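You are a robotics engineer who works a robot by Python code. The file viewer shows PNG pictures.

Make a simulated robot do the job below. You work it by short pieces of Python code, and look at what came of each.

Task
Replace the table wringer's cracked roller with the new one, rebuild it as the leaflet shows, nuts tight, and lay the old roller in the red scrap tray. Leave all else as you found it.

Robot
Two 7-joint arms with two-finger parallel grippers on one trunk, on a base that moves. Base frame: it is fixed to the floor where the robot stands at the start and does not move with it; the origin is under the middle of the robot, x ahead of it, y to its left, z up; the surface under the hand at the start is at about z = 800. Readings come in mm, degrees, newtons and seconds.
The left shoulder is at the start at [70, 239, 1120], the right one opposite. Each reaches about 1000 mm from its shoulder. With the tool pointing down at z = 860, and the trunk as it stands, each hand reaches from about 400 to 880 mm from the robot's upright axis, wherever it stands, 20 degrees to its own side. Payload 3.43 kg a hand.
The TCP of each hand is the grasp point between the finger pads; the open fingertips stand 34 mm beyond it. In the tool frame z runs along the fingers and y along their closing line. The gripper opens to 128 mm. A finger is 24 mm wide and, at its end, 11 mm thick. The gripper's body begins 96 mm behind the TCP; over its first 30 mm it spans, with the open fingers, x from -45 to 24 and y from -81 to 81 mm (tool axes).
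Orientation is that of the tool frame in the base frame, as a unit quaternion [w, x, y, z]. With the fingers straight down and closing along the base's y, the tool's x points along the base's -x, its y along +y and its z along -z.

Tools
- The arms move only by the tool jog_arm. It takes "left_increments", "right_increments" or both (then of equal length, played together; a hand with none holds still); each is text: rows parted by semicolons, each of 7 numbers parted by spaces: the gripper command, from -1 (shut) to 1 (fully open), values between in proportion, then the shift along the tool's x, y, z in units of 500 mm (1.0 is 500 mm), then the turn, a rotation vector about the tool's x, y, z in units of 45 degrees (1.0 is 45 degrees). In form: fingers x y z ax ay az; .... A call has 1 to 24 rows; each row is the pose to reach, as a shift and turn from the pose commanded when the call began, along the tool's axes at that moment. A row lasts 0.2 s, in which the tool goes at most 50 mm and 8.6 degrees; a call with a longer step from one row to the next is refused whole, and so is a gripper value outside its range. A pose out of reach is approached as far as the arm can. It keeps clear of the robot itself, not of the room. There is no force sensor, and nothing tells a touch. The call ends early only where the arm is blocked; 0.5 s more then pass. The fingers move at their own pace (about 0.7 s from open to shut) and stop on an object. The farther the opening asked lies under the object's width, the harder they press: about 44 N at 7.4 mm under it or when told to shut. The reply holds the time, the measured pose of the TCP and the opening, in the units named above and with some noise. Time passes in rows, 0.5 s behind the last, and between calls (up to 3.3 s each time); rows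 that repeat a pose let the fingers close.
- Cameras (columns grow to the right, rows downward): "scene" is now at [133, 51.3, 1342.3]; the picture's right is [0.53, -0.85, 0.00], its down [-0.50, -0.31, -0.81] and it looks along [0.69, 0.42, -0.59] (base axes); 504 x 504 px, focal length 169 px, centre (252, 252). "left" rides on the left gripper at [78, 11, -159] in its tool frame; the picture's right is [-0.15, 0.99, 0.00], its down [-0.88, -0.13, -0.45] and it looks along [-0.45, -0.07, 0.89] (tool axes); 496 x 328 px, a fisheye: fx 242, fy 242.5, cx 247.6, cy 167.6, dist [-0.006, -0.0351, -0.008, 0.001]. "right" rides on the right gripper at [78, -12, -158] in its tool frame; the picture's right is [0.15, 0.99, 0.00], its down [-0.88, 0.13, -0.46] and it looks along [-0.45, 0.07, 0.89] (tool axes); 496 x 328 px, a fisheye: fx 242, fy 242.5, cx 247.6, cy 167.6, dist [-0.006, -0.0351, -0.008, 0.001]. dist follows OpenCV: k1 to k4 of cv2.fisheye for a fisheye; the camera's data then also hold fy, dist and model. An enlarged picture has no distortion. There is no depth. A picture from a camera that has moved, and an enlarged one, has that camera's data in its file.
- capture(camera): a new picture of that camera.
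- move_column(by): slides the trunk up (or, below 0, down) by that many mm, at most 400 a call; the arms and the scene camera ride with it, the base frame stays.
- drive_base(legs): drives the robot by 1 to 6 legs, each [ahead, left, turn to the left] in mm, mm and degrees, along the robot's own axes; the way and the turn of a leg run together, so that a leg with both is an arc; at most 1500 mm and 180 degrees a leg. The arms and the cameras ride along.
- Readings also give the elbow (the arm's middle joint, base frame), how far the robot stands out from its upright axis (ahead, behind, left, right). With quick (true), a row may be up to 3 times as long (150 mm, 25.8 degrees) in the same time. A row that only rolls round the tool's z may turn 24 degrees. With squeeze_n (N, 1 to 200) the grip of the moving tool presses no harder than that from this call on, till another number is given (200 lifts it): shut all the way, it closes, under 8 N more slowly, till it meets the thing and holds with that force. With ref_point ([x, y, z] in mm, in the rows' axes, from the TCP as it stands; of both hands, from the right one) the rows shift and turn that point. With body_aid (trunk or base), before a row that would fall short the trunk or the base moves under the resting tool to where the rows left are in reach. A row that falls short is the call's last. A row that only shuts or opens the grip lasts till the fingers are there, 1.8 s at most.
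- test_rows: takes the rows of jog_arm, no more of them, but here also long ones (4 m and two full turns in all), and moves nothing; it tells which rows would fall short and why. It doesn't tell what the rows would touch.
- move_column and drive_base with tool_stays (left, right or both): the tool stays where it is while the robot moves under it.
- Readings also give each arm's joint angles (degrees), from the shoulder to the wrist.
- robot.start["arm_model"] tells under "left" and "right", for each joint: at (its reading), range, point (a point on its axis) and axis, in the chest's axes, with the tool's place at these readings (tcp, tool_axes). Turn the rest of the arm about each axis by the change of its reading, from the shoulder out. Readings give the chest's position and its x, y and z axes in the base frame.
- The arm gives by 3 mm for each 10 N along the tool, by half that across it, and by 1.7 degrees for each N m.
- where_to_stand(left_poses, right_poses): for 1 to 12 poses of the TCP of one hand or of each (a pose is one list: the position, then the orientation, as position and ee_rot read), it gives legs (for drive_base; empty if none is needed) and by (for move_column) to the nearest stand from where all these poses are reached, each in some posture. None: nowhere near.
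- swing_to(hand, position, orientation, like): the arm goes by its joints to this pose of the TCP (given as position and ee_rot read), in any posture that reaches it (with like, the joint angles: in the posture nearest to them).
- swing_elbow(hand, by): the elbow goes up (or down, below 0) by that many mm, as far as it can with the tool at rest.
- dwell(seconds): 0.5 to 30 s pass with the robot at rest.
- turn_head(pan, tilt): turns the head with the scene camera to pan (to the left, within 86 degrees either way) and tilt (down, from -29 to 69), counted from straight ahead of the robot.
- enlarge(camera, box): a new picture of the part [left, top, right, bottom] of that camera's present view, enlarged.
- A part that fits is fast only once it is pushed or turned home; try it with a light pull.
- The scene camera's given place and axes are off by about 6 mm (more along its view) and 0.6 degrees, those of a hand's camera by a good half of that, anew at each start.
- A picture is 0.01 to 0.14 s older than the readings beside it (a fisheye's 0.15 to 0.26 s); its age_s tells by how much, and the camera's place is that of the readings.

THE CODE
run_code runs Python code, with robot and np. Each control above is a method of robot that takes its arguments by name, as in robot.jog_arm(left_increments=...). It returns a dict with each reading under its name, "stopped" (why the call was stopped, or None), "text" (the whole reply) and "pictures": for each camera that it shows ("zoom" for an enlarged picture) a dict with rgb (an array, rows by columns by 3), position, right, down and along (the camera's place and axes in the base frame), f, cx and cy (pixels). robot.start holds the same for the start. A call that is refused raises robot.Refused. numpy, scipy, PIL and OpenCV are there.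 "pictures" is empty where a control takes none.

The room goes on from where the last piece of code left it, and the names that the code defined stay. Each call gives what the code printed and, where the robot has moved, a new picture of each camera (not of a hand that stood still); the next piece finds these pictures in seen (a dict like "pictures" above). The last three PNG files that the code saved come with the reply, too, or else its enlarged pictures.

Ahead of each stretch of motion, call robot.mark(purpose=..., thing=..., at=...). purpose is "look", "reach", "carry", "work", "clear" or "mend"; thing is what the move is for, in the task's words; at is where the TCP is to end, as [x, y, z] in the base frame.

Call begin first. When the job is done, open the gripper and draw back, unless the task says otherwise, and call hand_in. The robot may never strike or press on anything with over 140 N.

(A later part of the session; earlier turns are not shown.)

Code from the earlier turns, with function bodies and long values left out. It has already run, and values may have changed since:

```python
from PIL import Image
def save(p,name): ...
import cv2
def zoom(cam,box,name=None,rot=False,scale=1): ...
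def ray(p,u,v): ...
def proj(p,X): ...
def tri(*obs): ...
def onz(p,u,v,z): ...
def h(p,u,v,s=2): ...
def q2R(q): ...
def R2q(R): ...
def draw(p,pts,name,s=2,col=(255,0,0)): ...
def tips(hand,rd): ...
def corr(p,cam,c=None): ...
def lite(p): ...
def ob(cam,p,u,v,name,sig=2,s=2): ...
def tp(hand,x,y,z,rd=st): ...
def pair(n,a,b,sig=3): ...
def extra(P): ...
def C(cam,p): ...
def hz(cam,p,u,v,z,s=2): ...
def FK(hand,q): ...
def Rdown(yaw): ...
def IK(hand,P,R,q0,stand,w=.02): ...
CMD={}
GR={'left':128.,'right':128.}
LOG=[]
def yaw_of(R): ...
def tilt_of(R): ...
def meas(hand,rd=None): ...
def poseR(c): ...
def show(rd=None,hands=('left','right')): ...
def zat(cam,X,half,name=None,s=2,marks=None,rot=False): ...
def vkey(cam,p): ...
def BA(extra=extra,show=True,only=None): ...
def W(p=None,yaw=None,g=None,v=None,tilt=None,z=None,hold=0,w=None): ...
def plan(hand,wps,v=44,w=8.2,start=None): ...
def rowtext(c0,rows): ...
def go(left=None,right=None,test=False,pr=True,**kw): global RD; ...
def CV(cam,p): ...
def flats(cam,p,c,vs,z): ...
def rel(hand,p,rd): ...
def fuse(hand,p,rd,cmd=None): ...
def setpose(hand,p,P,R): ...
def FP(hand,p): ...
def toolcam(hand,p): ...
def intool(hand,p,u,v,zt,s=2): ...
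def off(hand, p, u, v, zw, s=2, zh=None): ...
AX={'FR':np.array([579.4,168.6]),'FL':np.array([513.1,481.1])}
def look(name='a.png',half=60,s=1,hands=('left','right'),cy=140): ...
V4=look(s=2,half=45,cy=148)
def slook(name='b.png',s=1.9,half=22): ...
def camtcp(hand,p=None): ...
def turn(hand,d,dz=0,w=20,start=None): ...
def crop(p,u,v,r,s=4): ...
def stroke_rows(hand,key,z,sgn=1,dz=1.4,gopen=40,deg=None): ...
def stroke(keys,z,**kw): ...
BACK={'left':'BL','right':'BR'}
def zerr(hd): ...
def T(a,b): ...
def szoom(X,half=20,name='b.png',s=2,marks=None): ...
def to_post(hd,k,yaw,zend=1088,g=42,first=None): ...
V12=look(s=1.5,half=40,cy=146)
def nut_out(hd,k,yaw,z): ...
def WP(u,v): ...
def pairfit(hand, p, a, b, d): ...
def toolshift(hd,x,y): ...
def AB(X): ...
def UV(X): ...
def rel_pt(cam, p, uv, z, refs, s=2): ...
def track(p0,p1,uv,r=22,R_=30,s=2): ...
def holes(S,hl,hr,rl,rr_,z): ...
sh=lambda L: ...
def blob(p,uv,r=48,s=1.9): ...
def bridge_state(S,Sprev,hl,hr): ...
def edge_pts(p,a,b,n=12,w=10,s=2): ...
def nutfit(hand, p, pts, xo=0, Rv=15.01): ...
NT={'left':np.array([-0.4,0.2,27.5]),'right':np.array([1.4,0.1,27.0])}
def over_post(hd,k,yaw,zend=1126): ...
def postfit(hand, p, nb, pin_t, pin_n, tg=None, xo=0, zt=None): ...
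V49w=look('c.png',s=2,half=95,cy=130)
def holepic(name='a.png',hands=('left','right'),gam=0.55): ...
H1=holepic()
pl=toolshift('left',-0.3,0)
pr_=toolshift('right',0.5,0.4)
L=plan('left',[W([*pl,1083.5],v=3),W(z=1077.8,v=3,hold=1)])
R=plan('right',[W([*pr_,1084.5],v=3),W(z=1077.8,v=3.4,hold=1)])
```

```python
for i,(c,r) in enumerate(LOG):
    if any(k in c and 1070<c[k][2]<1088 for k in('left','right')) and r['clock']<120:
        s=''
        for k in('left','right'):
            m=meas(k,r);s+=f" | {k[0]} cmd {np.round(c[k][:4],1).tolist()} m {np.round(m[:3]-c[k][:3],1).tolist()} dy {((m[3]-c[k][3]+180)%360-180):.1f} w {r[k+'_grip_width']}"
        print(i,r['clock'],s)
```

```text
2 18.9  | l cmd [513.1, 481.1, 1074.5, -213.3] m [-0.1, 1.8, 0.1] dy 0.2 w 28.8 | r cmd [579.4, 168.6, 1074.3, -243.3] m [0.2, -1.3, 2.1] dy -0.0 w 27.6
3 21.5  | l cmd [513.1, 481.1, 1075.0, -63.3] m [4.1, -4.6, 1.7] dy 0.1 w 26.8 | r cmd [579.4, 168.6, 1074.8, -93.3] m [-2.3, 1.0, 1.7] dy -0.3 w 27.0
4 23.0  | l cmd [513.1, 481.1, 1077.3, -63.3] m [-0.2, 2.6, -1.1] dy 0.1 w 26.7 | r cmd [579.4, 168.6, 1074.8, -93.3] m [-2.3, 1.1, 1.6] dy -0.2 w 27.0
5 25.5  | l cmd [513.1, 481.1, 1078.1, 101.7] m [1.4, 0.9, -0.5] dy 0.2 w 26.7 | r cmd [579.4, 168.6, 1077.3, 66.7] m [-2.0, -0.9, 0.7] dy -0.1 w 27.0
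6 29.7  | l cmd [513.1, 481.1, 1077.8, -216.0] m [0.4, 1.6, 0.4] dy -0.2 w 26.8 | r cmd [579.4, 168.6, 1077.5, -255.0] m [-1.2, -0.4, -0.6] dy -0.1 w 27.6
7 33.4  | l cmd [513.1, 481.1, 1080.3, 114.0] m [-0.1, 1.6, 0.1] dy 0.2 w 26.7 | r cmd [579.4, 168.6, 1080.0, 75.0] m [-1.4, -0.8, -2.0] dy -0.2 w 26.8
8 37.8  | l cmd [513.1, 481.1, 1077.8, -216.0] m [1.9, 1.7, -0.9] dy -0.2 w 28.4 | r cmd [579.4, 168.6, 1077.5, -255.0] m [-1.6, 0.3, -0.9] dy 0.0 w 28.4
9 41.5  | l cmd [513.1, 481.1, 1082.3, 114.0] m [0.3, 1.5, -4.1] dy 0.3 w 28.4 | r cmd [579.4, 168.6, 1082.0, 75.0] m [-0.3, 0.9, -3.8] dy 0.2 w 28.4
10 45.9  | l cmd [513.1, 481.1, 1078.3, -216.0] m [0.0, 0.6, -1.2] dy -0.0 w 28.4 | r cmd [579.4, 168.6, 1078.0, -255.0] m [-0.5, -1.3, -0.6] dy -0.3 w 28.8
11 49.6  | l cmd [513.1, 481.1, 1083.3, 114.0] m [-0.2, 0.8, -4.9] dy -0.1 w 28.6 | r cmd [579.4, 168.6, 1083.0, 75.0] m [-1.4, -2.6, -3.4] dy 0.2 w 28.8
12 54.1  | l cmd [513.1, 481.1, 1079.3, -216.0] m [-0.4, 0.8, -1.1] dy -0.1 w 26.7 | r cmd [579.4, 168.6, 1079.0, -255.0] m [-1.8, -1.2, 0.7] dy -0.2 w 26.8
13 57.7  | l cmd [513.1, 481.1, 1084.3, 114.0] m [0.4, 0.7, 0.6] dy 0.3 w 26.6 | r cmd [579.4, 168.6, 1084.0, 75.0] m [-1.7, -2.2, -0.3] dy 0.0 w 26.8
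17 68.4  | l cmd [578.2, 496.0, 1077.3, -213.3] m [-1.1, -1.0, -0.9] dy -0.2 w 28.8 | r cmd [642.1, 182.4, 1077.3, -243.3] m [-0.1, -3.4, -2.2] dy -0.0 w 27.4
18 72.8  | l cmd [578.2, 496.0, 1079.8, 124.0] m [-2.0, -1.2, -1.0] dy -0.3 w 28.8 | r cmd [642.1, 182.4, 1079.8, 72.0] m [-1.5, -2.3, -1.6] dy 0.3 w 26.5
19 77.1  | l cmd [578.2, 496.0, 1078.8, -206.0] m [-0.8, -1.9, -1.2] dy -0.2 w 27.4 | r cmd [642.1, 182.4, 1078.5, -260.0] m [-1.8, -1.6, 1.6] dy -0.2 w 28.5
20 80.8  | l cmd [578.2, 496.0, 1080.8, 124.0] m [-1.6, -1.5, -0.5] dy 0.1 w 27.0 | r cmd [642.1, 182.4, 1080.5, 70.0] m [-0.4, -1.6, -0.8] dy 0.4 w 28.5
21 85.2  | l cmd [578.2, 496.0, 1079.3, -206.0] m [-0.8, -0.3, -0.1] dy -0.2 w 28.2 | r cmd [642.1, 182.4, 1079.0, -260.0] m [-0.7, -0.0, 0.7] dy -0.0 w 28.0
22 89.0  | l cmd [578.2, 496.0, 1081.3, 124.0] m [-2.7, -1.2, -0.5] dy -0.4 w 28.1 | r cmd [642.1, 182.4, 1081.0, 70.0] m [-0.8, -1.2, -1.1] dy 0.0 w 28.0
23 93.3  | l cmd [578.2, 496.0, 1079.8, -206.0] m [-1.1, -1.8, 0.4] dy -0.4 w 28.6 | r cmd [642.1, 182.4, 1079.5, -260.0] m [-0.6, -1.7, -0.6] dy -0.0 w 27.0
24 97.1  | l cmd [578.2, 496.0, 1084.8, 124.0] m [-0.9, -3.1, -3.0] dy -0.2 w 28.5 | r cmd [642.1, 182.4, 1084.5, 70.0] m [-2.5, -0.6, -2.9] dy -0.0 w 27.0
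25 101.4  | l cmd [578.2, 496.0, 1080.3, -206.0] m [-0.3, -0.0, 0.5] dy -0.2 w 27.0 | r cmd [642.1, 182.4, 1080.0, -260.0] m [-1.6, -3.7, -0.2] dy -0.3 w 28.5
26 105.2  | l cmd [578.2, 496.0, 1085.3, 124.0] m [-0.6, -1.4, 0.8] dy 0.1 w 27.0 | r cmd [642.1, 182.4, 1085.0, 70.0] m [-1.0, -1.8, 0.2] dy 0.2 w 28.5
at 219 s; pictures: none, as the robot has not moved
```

```python
AX['BL']=np.array([577.4,494.3]);AX['BR']=np.array([641.0,182.0])
NT['left'][:2]=[-1.0,0.1];NT['right'][:2]=[1.4,-0.1]
def first_stroke(hd,k,zend,deg=330):
    c=np.r_[CMD[hd],GR[hd]]
    ax0=c[:2]+(Rdown(c[3])@np.r_[NT[hd][:2],0])[:2]
    steps=np.r_[8,16,[23.5]*20];a=np.cumsum(steps);a=np.r_[a[a<deg-4],deg]
    rows=[]
    for d in a:
        f=d/deg;y=c[3]-d;ax=ax0+(AX[k]-ax0)*min(1,3*f)
        r=c.copy();r[:2]=ax-(Rdown(y)@np.r_[NT[hd][:2],0])[:2];r[2]=c[2]+(zend-c[2])*f;r[3]=y;rows.append(r)
    return rows
robot.mark(purpose='work',thing='back nuts',at=[577.4,494.3,1077.5])
L=first_stroke('left','BL',1077.3);R=first_stroke('right','BR',1077.2)
go(left=L,right=R,quick=True)
H4=holepic('a.png')
S52=slook('b.png')
print(zerr('left'),zerr('right'))
```

```text
t 222.2 stopped None chest [21.8, 137.0, 1222.8] base [17.6, 131.2, 15.6]
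  left [578.1, 494.1, 1079.6, 154.2, 0.1, -0.2] err [-0.24, 0.15, 2.3, 0.23, 0.06, -0.25] w 29.1 j [98, 36, -87, 95, 97, -96, -162]
  right [641.3, 183.0, 1076.8, 99.8, 0.0, -0.2] err [0.64, -0.36, -0.4, -0.18, 0.01, -0.16] w 28.7 j [108, 28, -103, 97, -75, 84, 162]
2.509288662666904 -0.1176739924942467
at 222 s; pictures: scene, right, left, a.png, b.png
```

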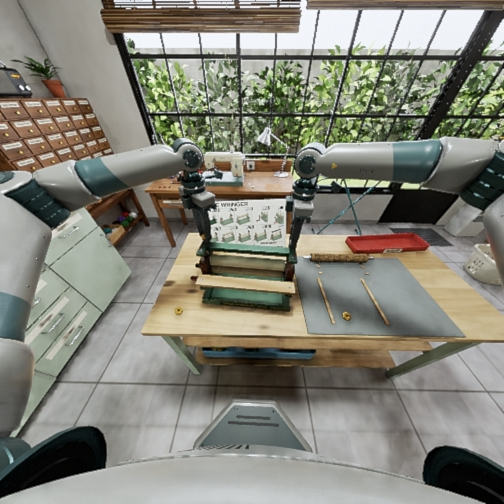

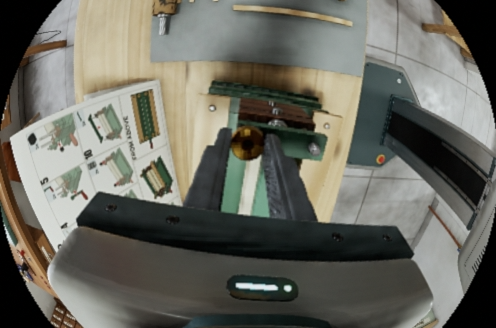

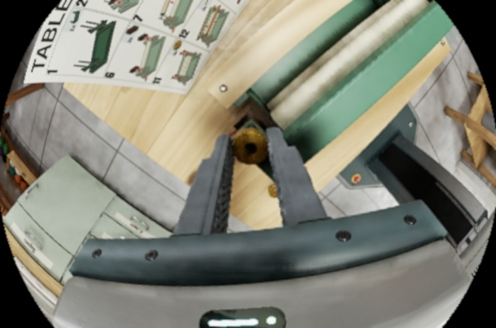

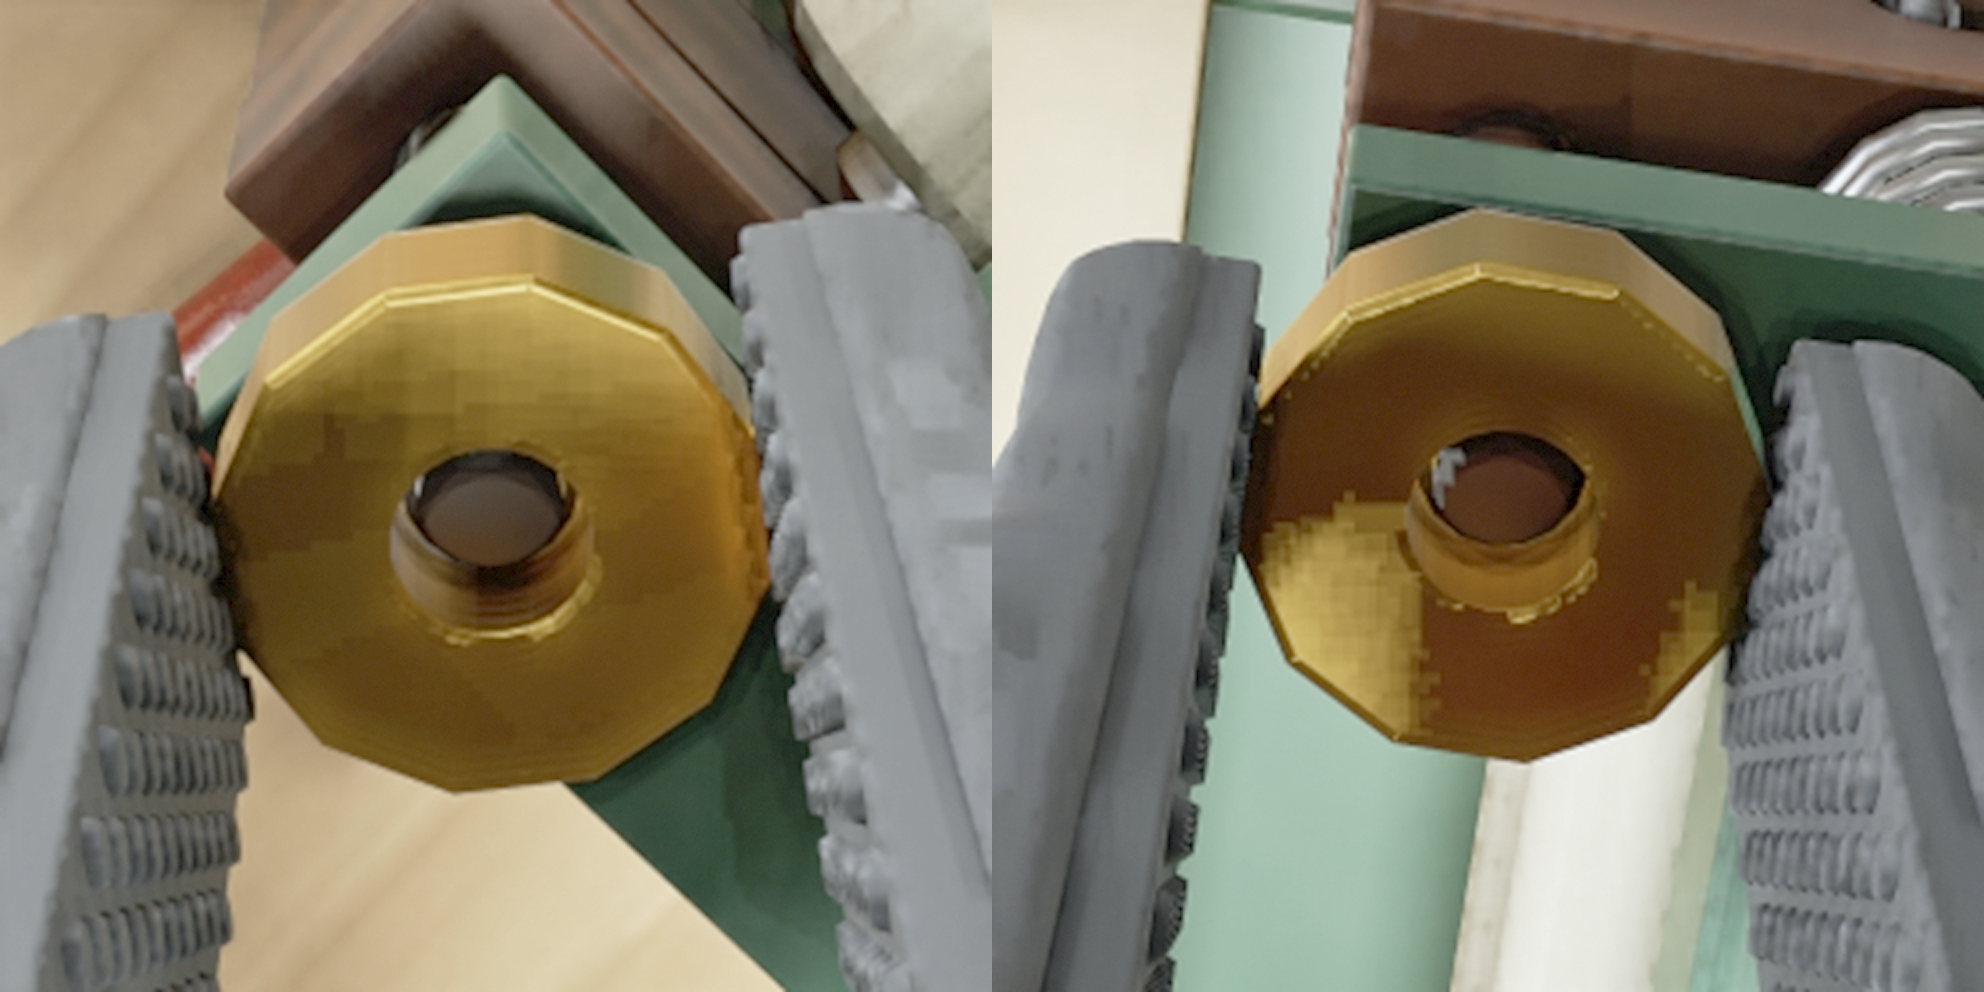

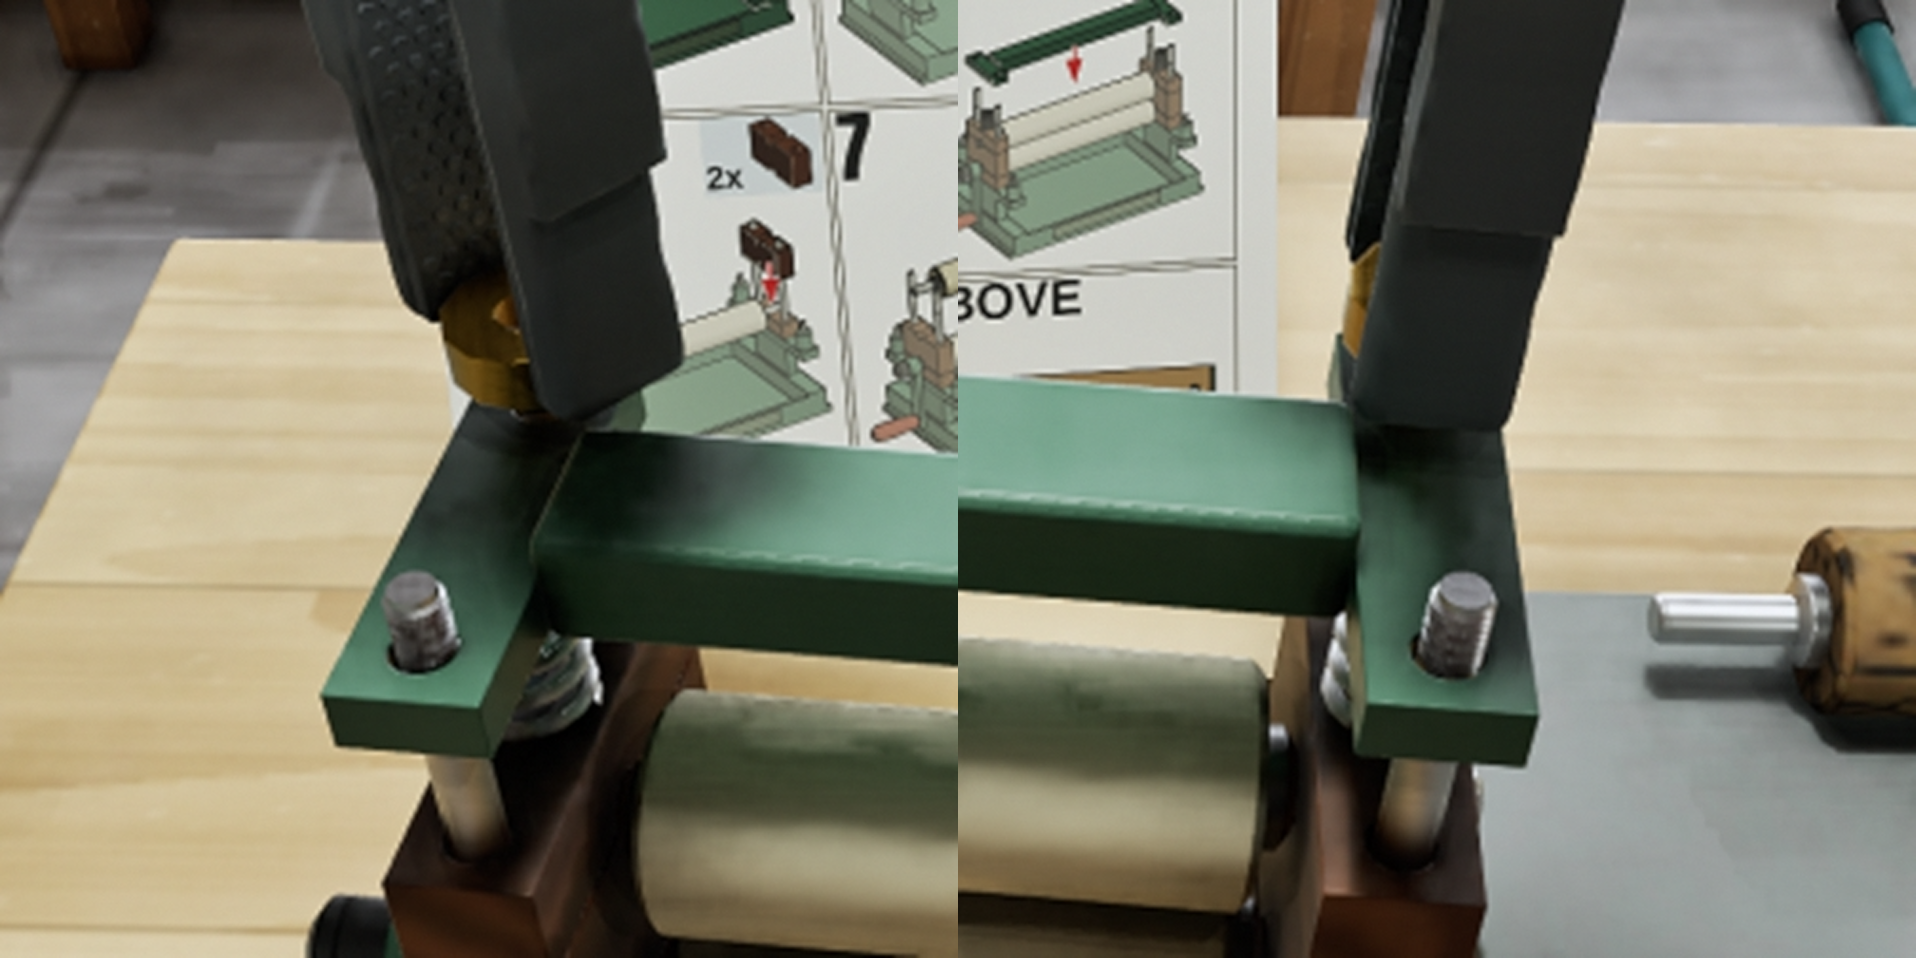

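```python
ZOFF={'left':0.0,'right':0.0}
stroke(BACK,1080.2,sgn=-1,dz=-1.4)
stroke(BACK,1079.5,sgn=-1,dz=-1.4)
H5=holepic('a.png')
S53=slook('b.png')
```

```text
t 230.2 stopped None chest [22.7, 135.4, 1225.2] base [17.6, 131.2, 15.6]
  left [578.7, 493.4, 1077.7, 153.9, 0.3, -0.3] err [1.3, -0.9, -1.1, -0.13, 0.28, -0.3] w 27.0 j [98, 36, -88, 95, 96, -96, -162]
  right [641.8, 181.7, 1078.7, 100.0, -0.1, -0.2] err [0.8, -0.3, -0.1, -0.02, -0.15, -0.18] w 26.8 j [108, 28, -102, 97, -75, 85, 162]
   at grip {'left': 27.4, 'right': 27.3} {'left': np.float64(1081.5), 'right': np.float64(1079.1)} cam z {'left': np.float64(1079.9), 'right': np.float64(1077.5)}
t 238.5 stopped None chest [22.6, 136.4, 1224.8] base [17.6, 131.2, 15.6]
  left [578.0, 495.3, 1080.4, 154.0, -0.1, -0.2] err [0.6, 1.0, 2.3, -0.02, -0.05, -0.22] w 28.4 j [98, 37, -88, 95, 97, -96, -162]
  right [641.3, 181.1, 1077.0, 100.0, -0.1, 0.1] err [0.3, -0.9, -1.1, -0.02, -0.09, 0.07] w 28.6 j [107, 29, -101, 97, -75, 86, 162]
   at grip {'left': 28.4, 'right': 28.6} {'left': np.float64(1080.0), 'right': np.float64(1079.2)} cam z {'left': np.float64(1080.1), 'right': np.float64(1077.4)}
at 239 s; pictures: scene, a.png, b.png
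```

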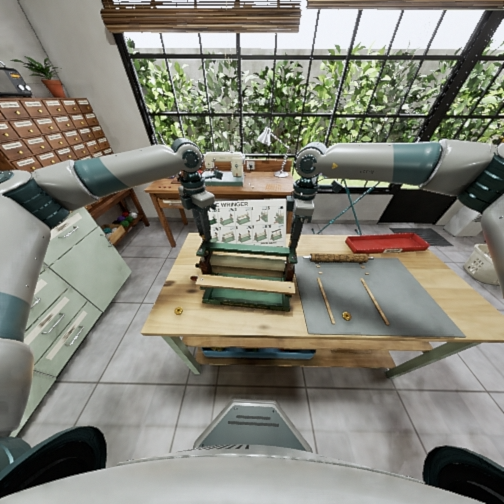

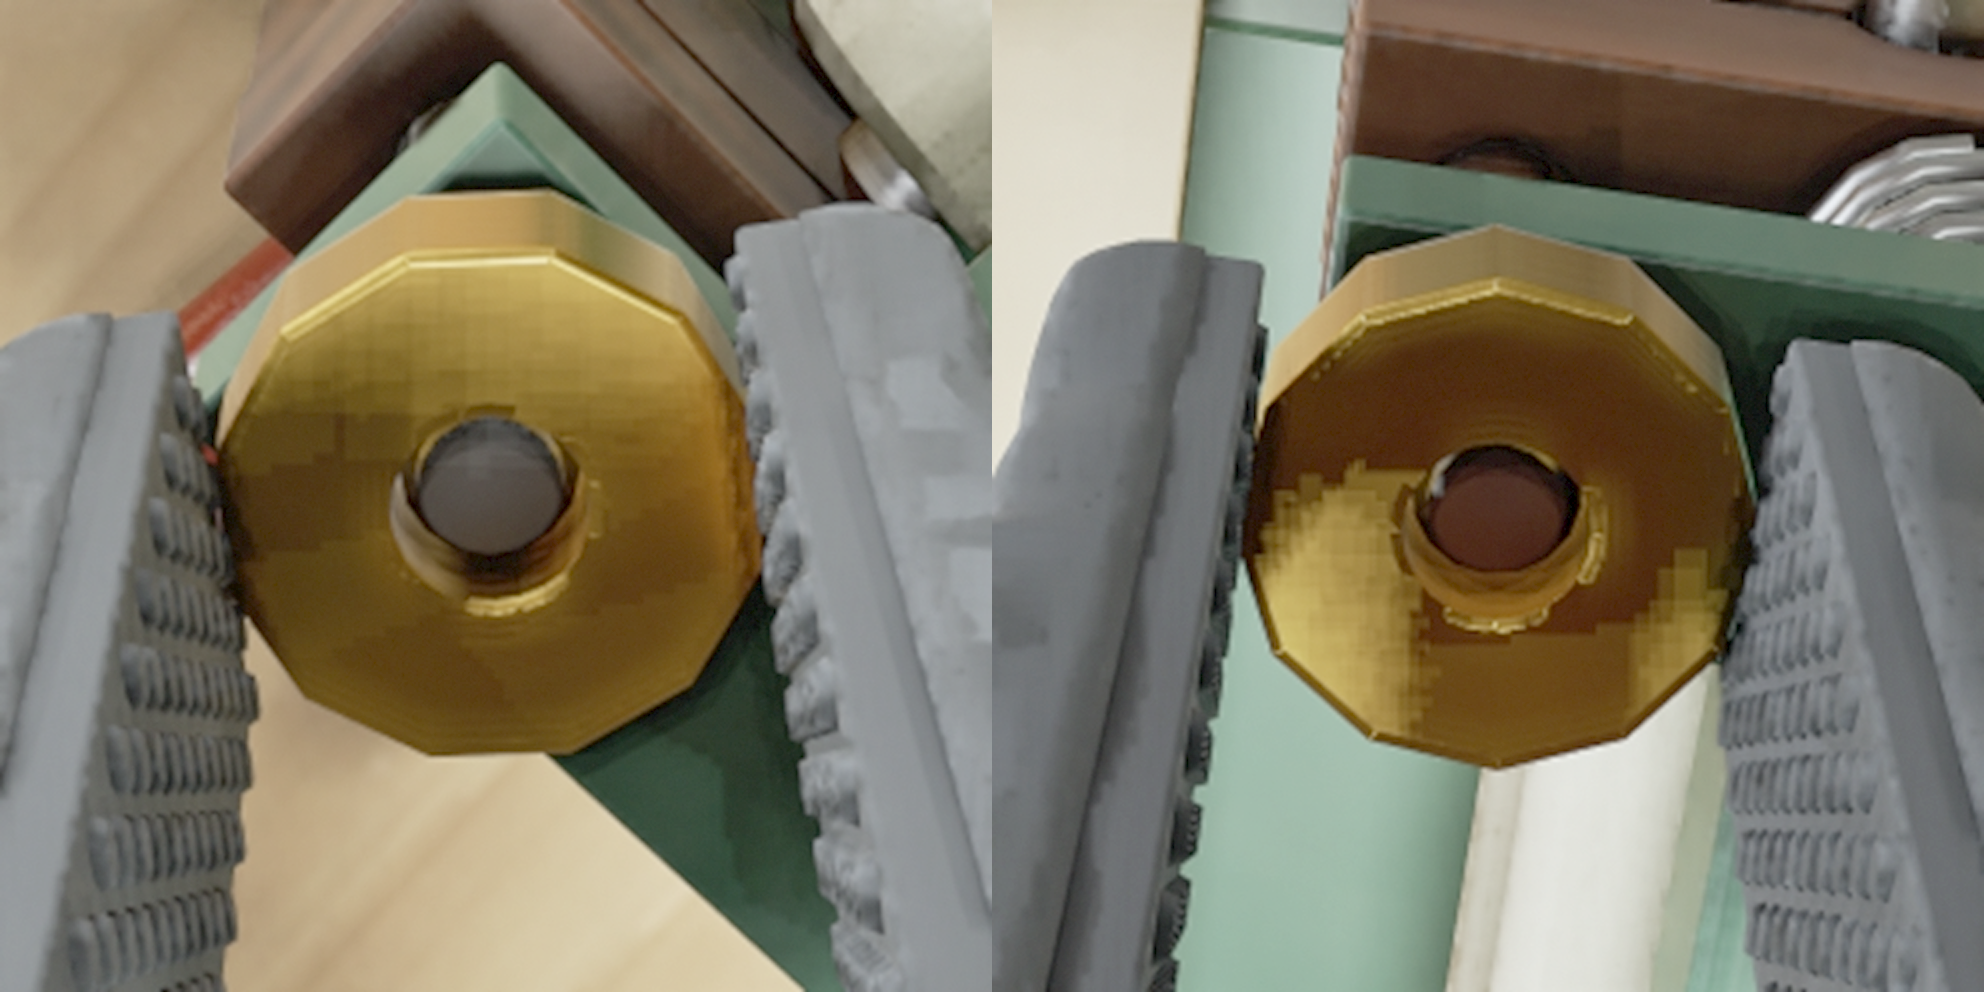

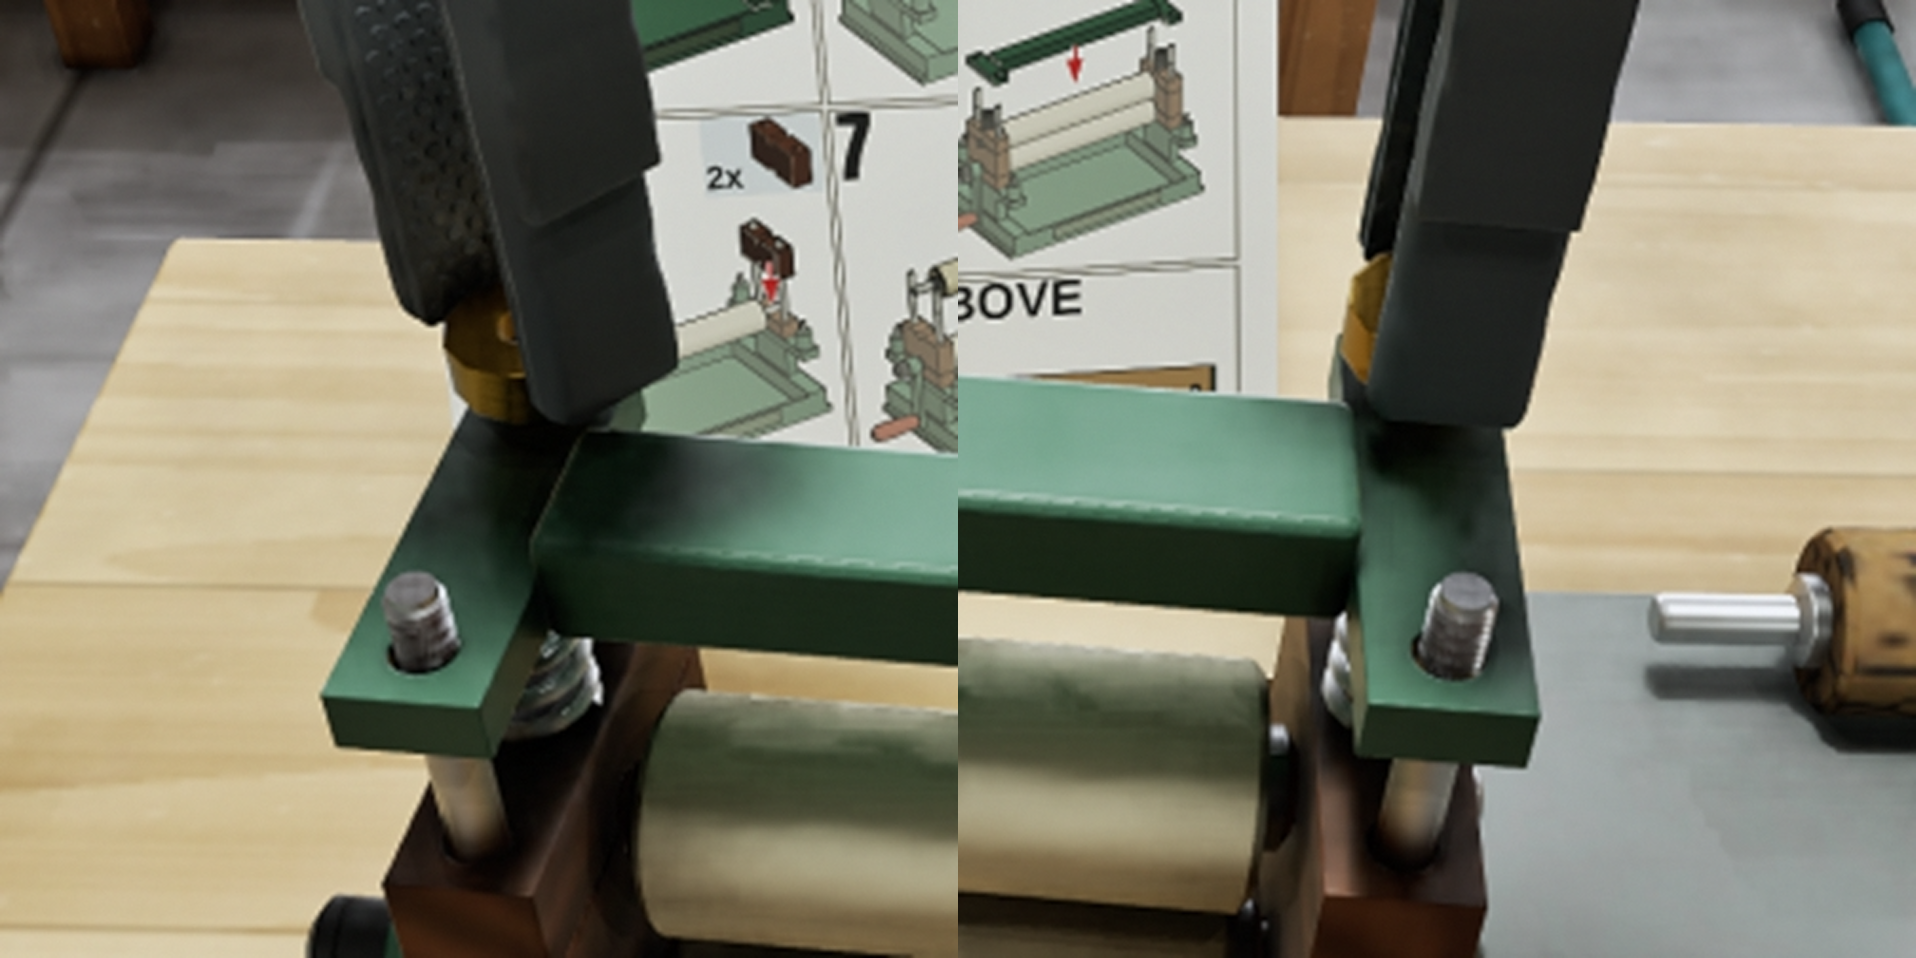

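```python
ZOFF={'left':-0.4,'right':0.2}
stroke(BACK,1078.9,sgn=-1,dz=-1.4)
H6=holepic('a.png')
S54=slook('b.png')
```

```text
t 246.6 stopped None chest [22.8, 136.4, 1222.4] base [17.6, 131.2, 15.6]
  left [578.8, 493.1, 1076.0, 154.0, 0.1, -0.0] err [1.4, -1.2, -1.1, -0.01, 0.11, -0.03] w 28.7 j [98, 36, -88, 95, 97, -96, -162]
  right [641.4, 180.8, 1075.7, 100.1, 0.1, 0.2] err [0.4, -1.2, -2.0, 0.14, 0.06, 0.25] w 28.5 j [107, 29, -101, 97, -76, 86, 162]
   at grip {'left': 28.7, 'right': 28.5} {'left': np.float64(1078.7), 'right': np.float64(1077.4)} cam z {'left': np.float64(1077.8), 'right': np.float64(1077.2)}
at 247 s; pictures: scene, a.png, b.png
```

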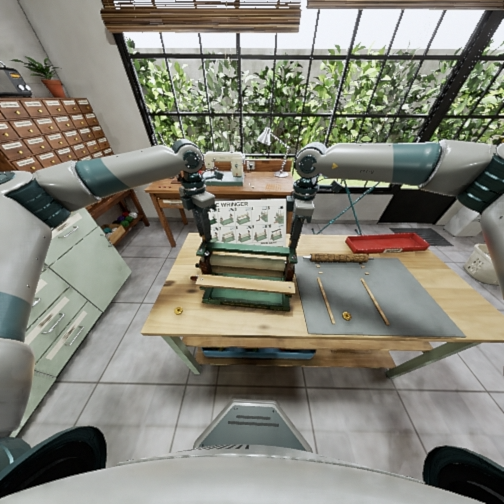

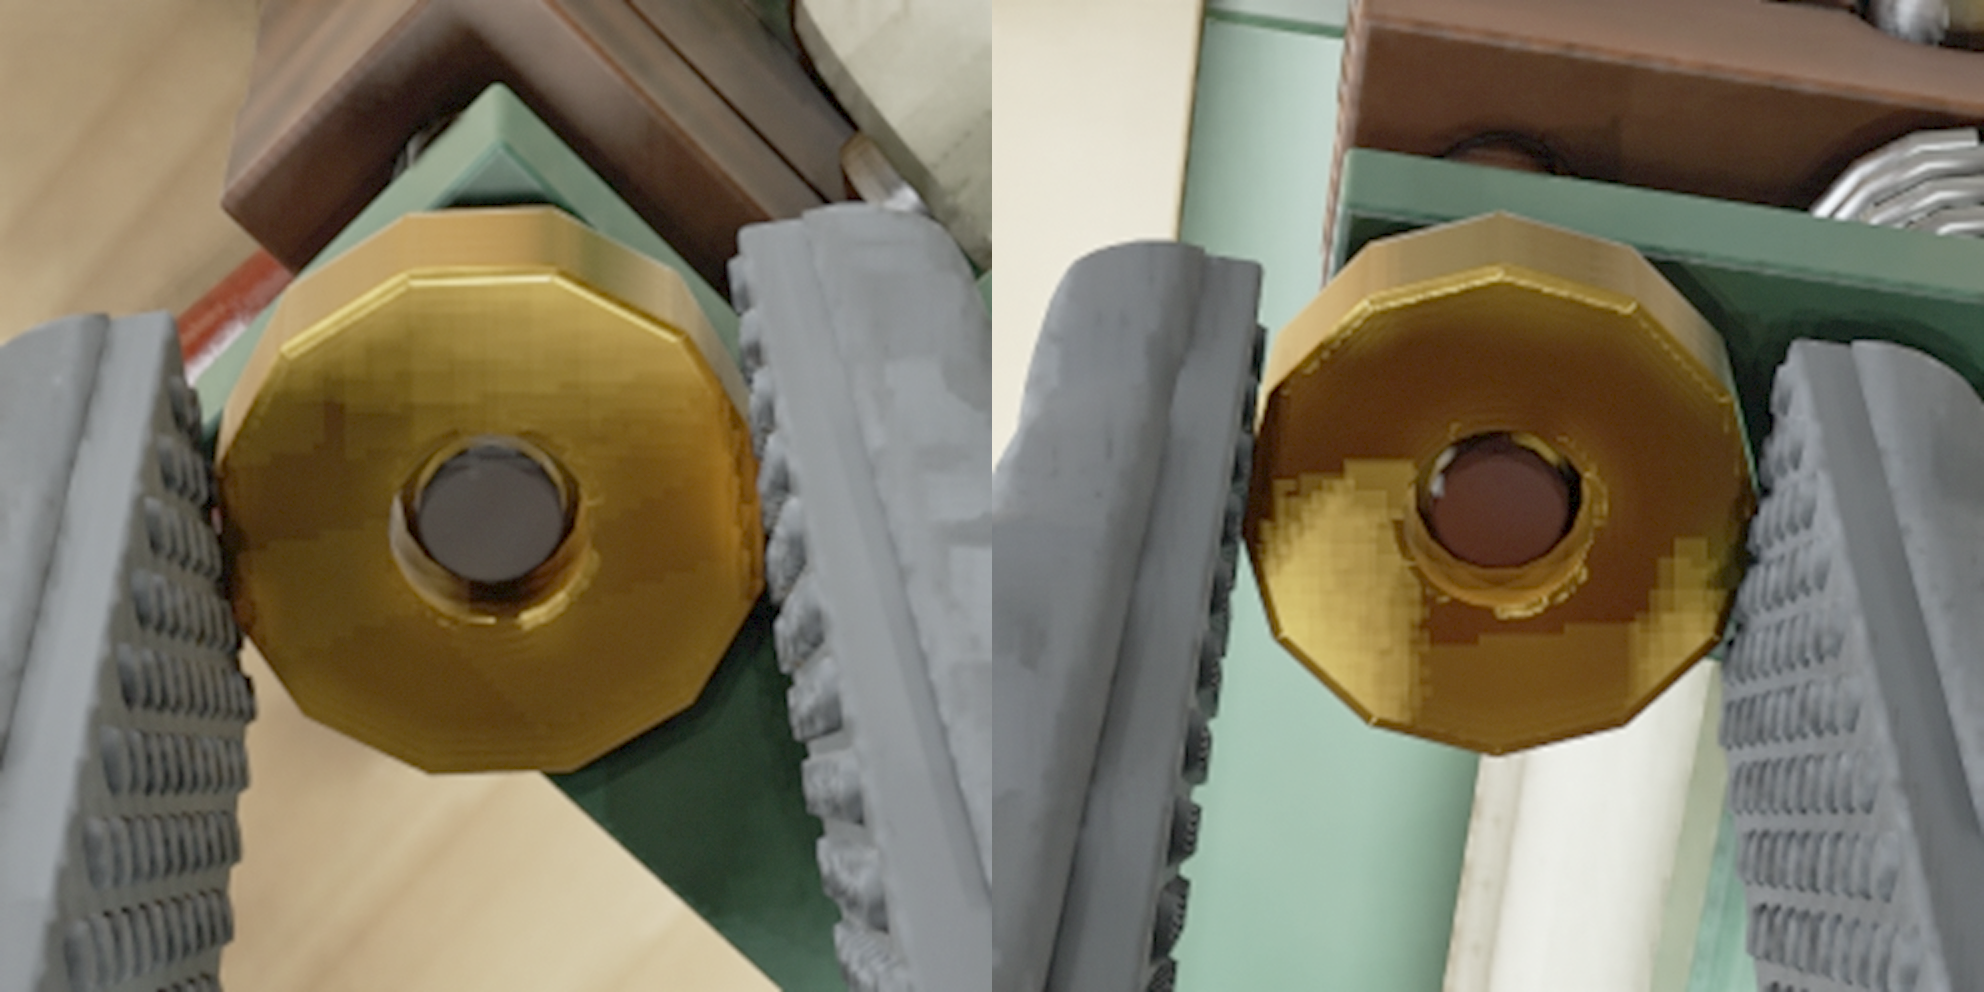

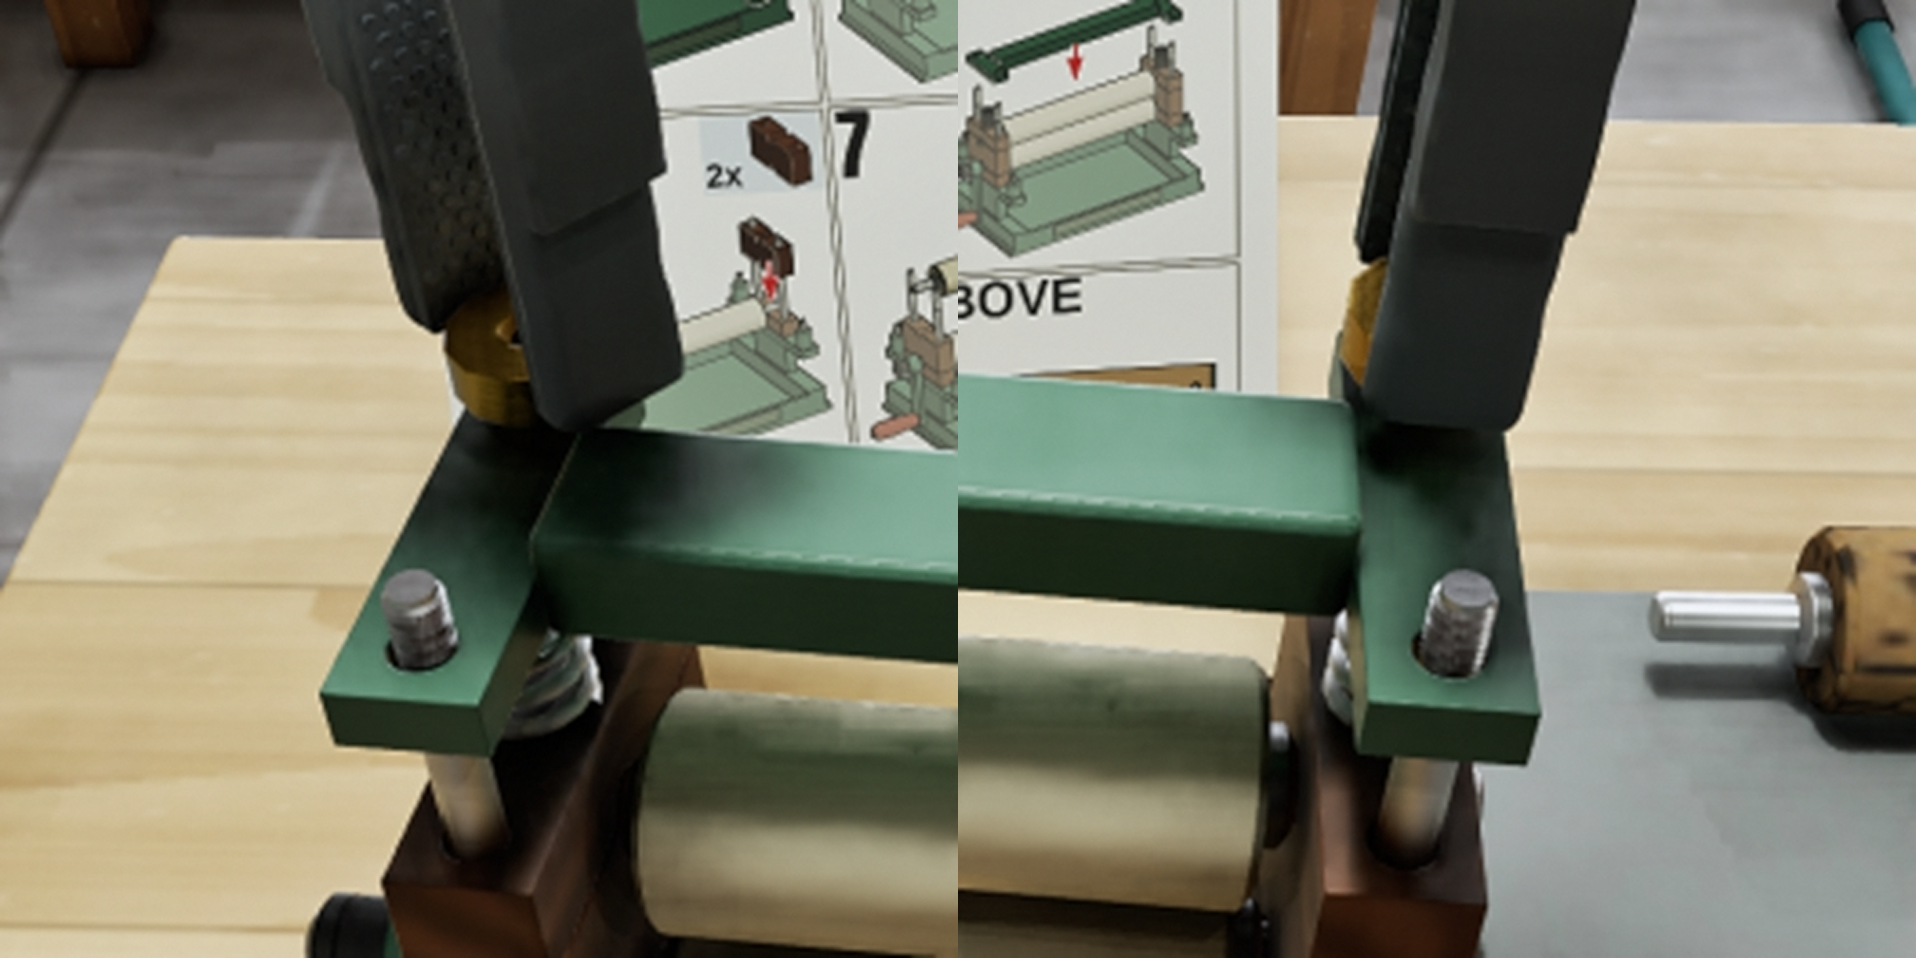

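```python
for n in ['V3','V4','V5','V6','V11','V12','V13']:
    v=globals().get(n)
    if isinstance(v,dict): print(n,{k:(v[k]['rgb'].shape,round(v[k]['f'],1)) for k in v if isinstance(v[k],dict) and 'rgb' in v[k]})
print(H6['left']['f'])
def crop(p,uv,f0=1452,half=150,out=600):
    s=p['f']/f0;hh=half*s
    M=np.array([[out/(2*hh),0,-(uv[0]-hh)*out/(2*hh)],[0,out/(2*hh),-(uv[1]-hh)*out/(2*hh)]])
    im=cv2.warpAffine(p['rgb'],M,(out,out),flags=cv2.INTER_CUBIC);return (255*(im/255.)**.6).astype(np.uint8)
rows=[]
for hd in('left','right'):
    r=[]
    for v in (V4,V12,H6):
        p=v[hd];q=toolcam(hd,p);r.append(crop(p,proj(q,[0,0,31]),f0=H6[hd]['f'],half=170))
    rows.append(np.hstack(r))
Image.fromarray(np.vstack(rows)).save('a.png')
```

```text
V4 {'left': ((496, 496, 3), 1284.2), 'right': ((496, 496, 3), 1284.2)}
V5 {'left': ((496, 496, 3), 1284.2), 'right': ((496, 496, 3), 1284.2)}
V6 {'left': ((496, 496, 3), 1284.2)}
V11 {'left': ((496, 496, 3), 1145.7), 'right': ((496, 496, 3), 1145.7)}
V12 {'left': ((496, 496, 3), 1453.4), 'right': ((496, 496, 3), 1453.4)}
V13 {'left': ((496, 496, 3), 1453.4), 'right': ((496, 496, 3), 1453.4)}
1850.3
at 247 s; pictures: a.png
```

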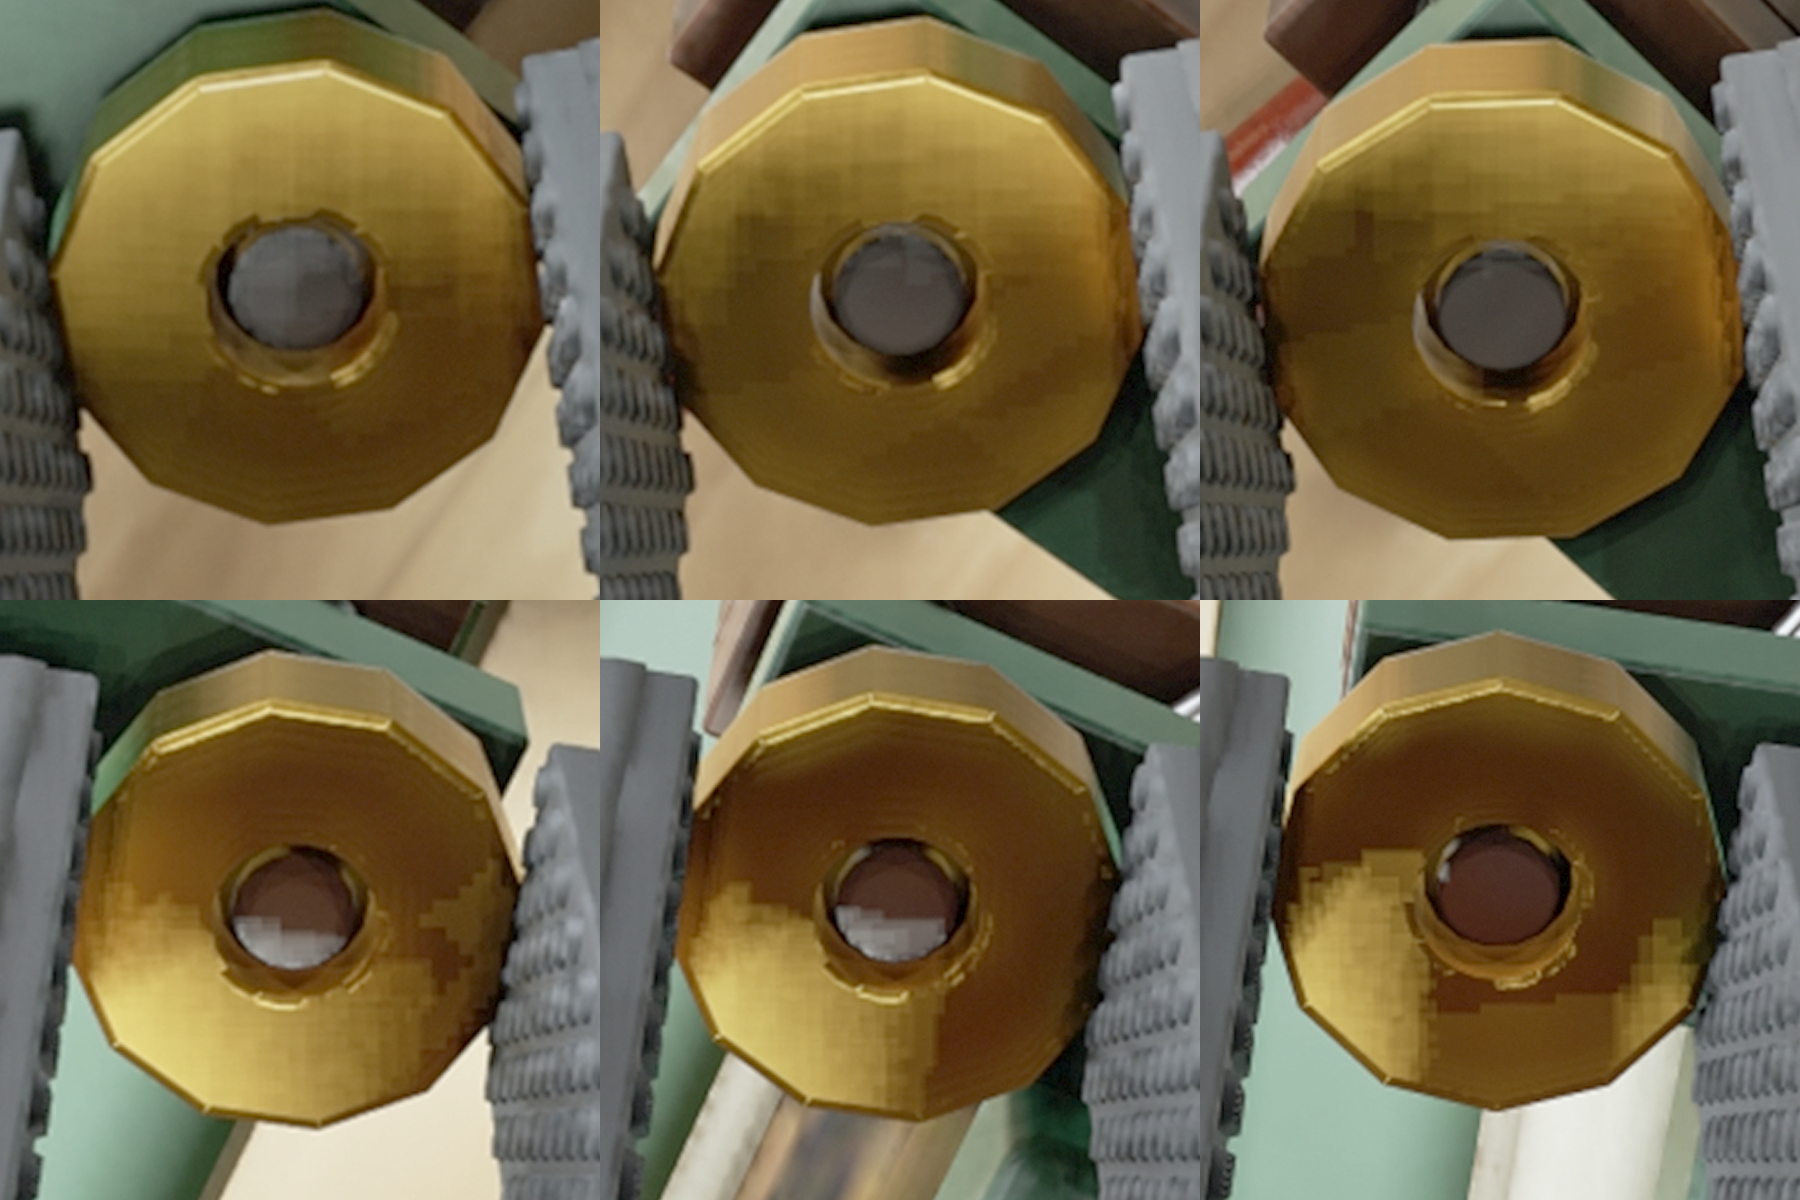

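```python
def last_grip(keys,z,back=270,gopen=40):
    rows={}
    for hd,k in keys.items():
        c=np.r_[CMD[hd],GR[hd]];a=c[3]+back
        rows[hd]=plan(hd,[W(g=gopen),W([*AX[k],z[hd]+1.5],yaw=(c[3]+a)/2),W([*AX[k],z[hd]],yaw=a,hold=1),W(g=0)],w=23.5)
    go(**rows,quick=True)
def nutang(hd,p):
    # turn of the nut's 12-gon in the tool frame, from the edge directions on a ring
    q=toolcam(hd,p);g=cv2.GaussianBlur(p['rgb'].astype(np.float32),(0,0),1.0)
    best=None
    return best
last_grip(BACK,{'left':1077.6,'right':1078.0})
H7=holepic('a.png')
go(left=turn('left',-120,-.4,w=20),right=turn('right',-120,-.4,w=20),quick=True)
H8=holepic('b.png')
```

```text
t 250.8 stopped None chest [22.7, 137.3, 1225.0] base [17.6, 131.3, 15.6]
  left [576.5, 494.3, 1077.2, 64.3, 0.1, 0.2] err [-0.9, 0.0, -0.4, 0.27, 0.13, 0.22] w 28.4 j [107, 36, -102, 95, 103, -87, 106]
  right [640.7, 181.6, 1077.5, 10.2, -0.0, 0.2] err [-0.3, -0.4, -0.5, 0.21, -0.02, 0.23] w 28.2 j [96, 29, -85, 97, -84, 97, -106]
t 252.6 stopped None chest [22.5, 136.2, 1225.7] base [17.6, 131.2, 15.6]
  left [575.8, 495.5, 1076.2, -55.9, 0.3, -0.0] err [-1.6, 1.2, -1.0, 0.05, 0.26, -0.01] w 28.4 j [102, 37, -94, 95, 99, -92, -13]
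  right [640.8, 181.6, 1077.0, -110.2, 0.1, -0.2] err [-0.2, -0.4, -0.6, -0.2, 0.13, -0.19] w 28.2 j [100, 29, -90, 98, -81, 93, 14]
at 253 s; pictures: scene, right, left, a.png, b.png
```

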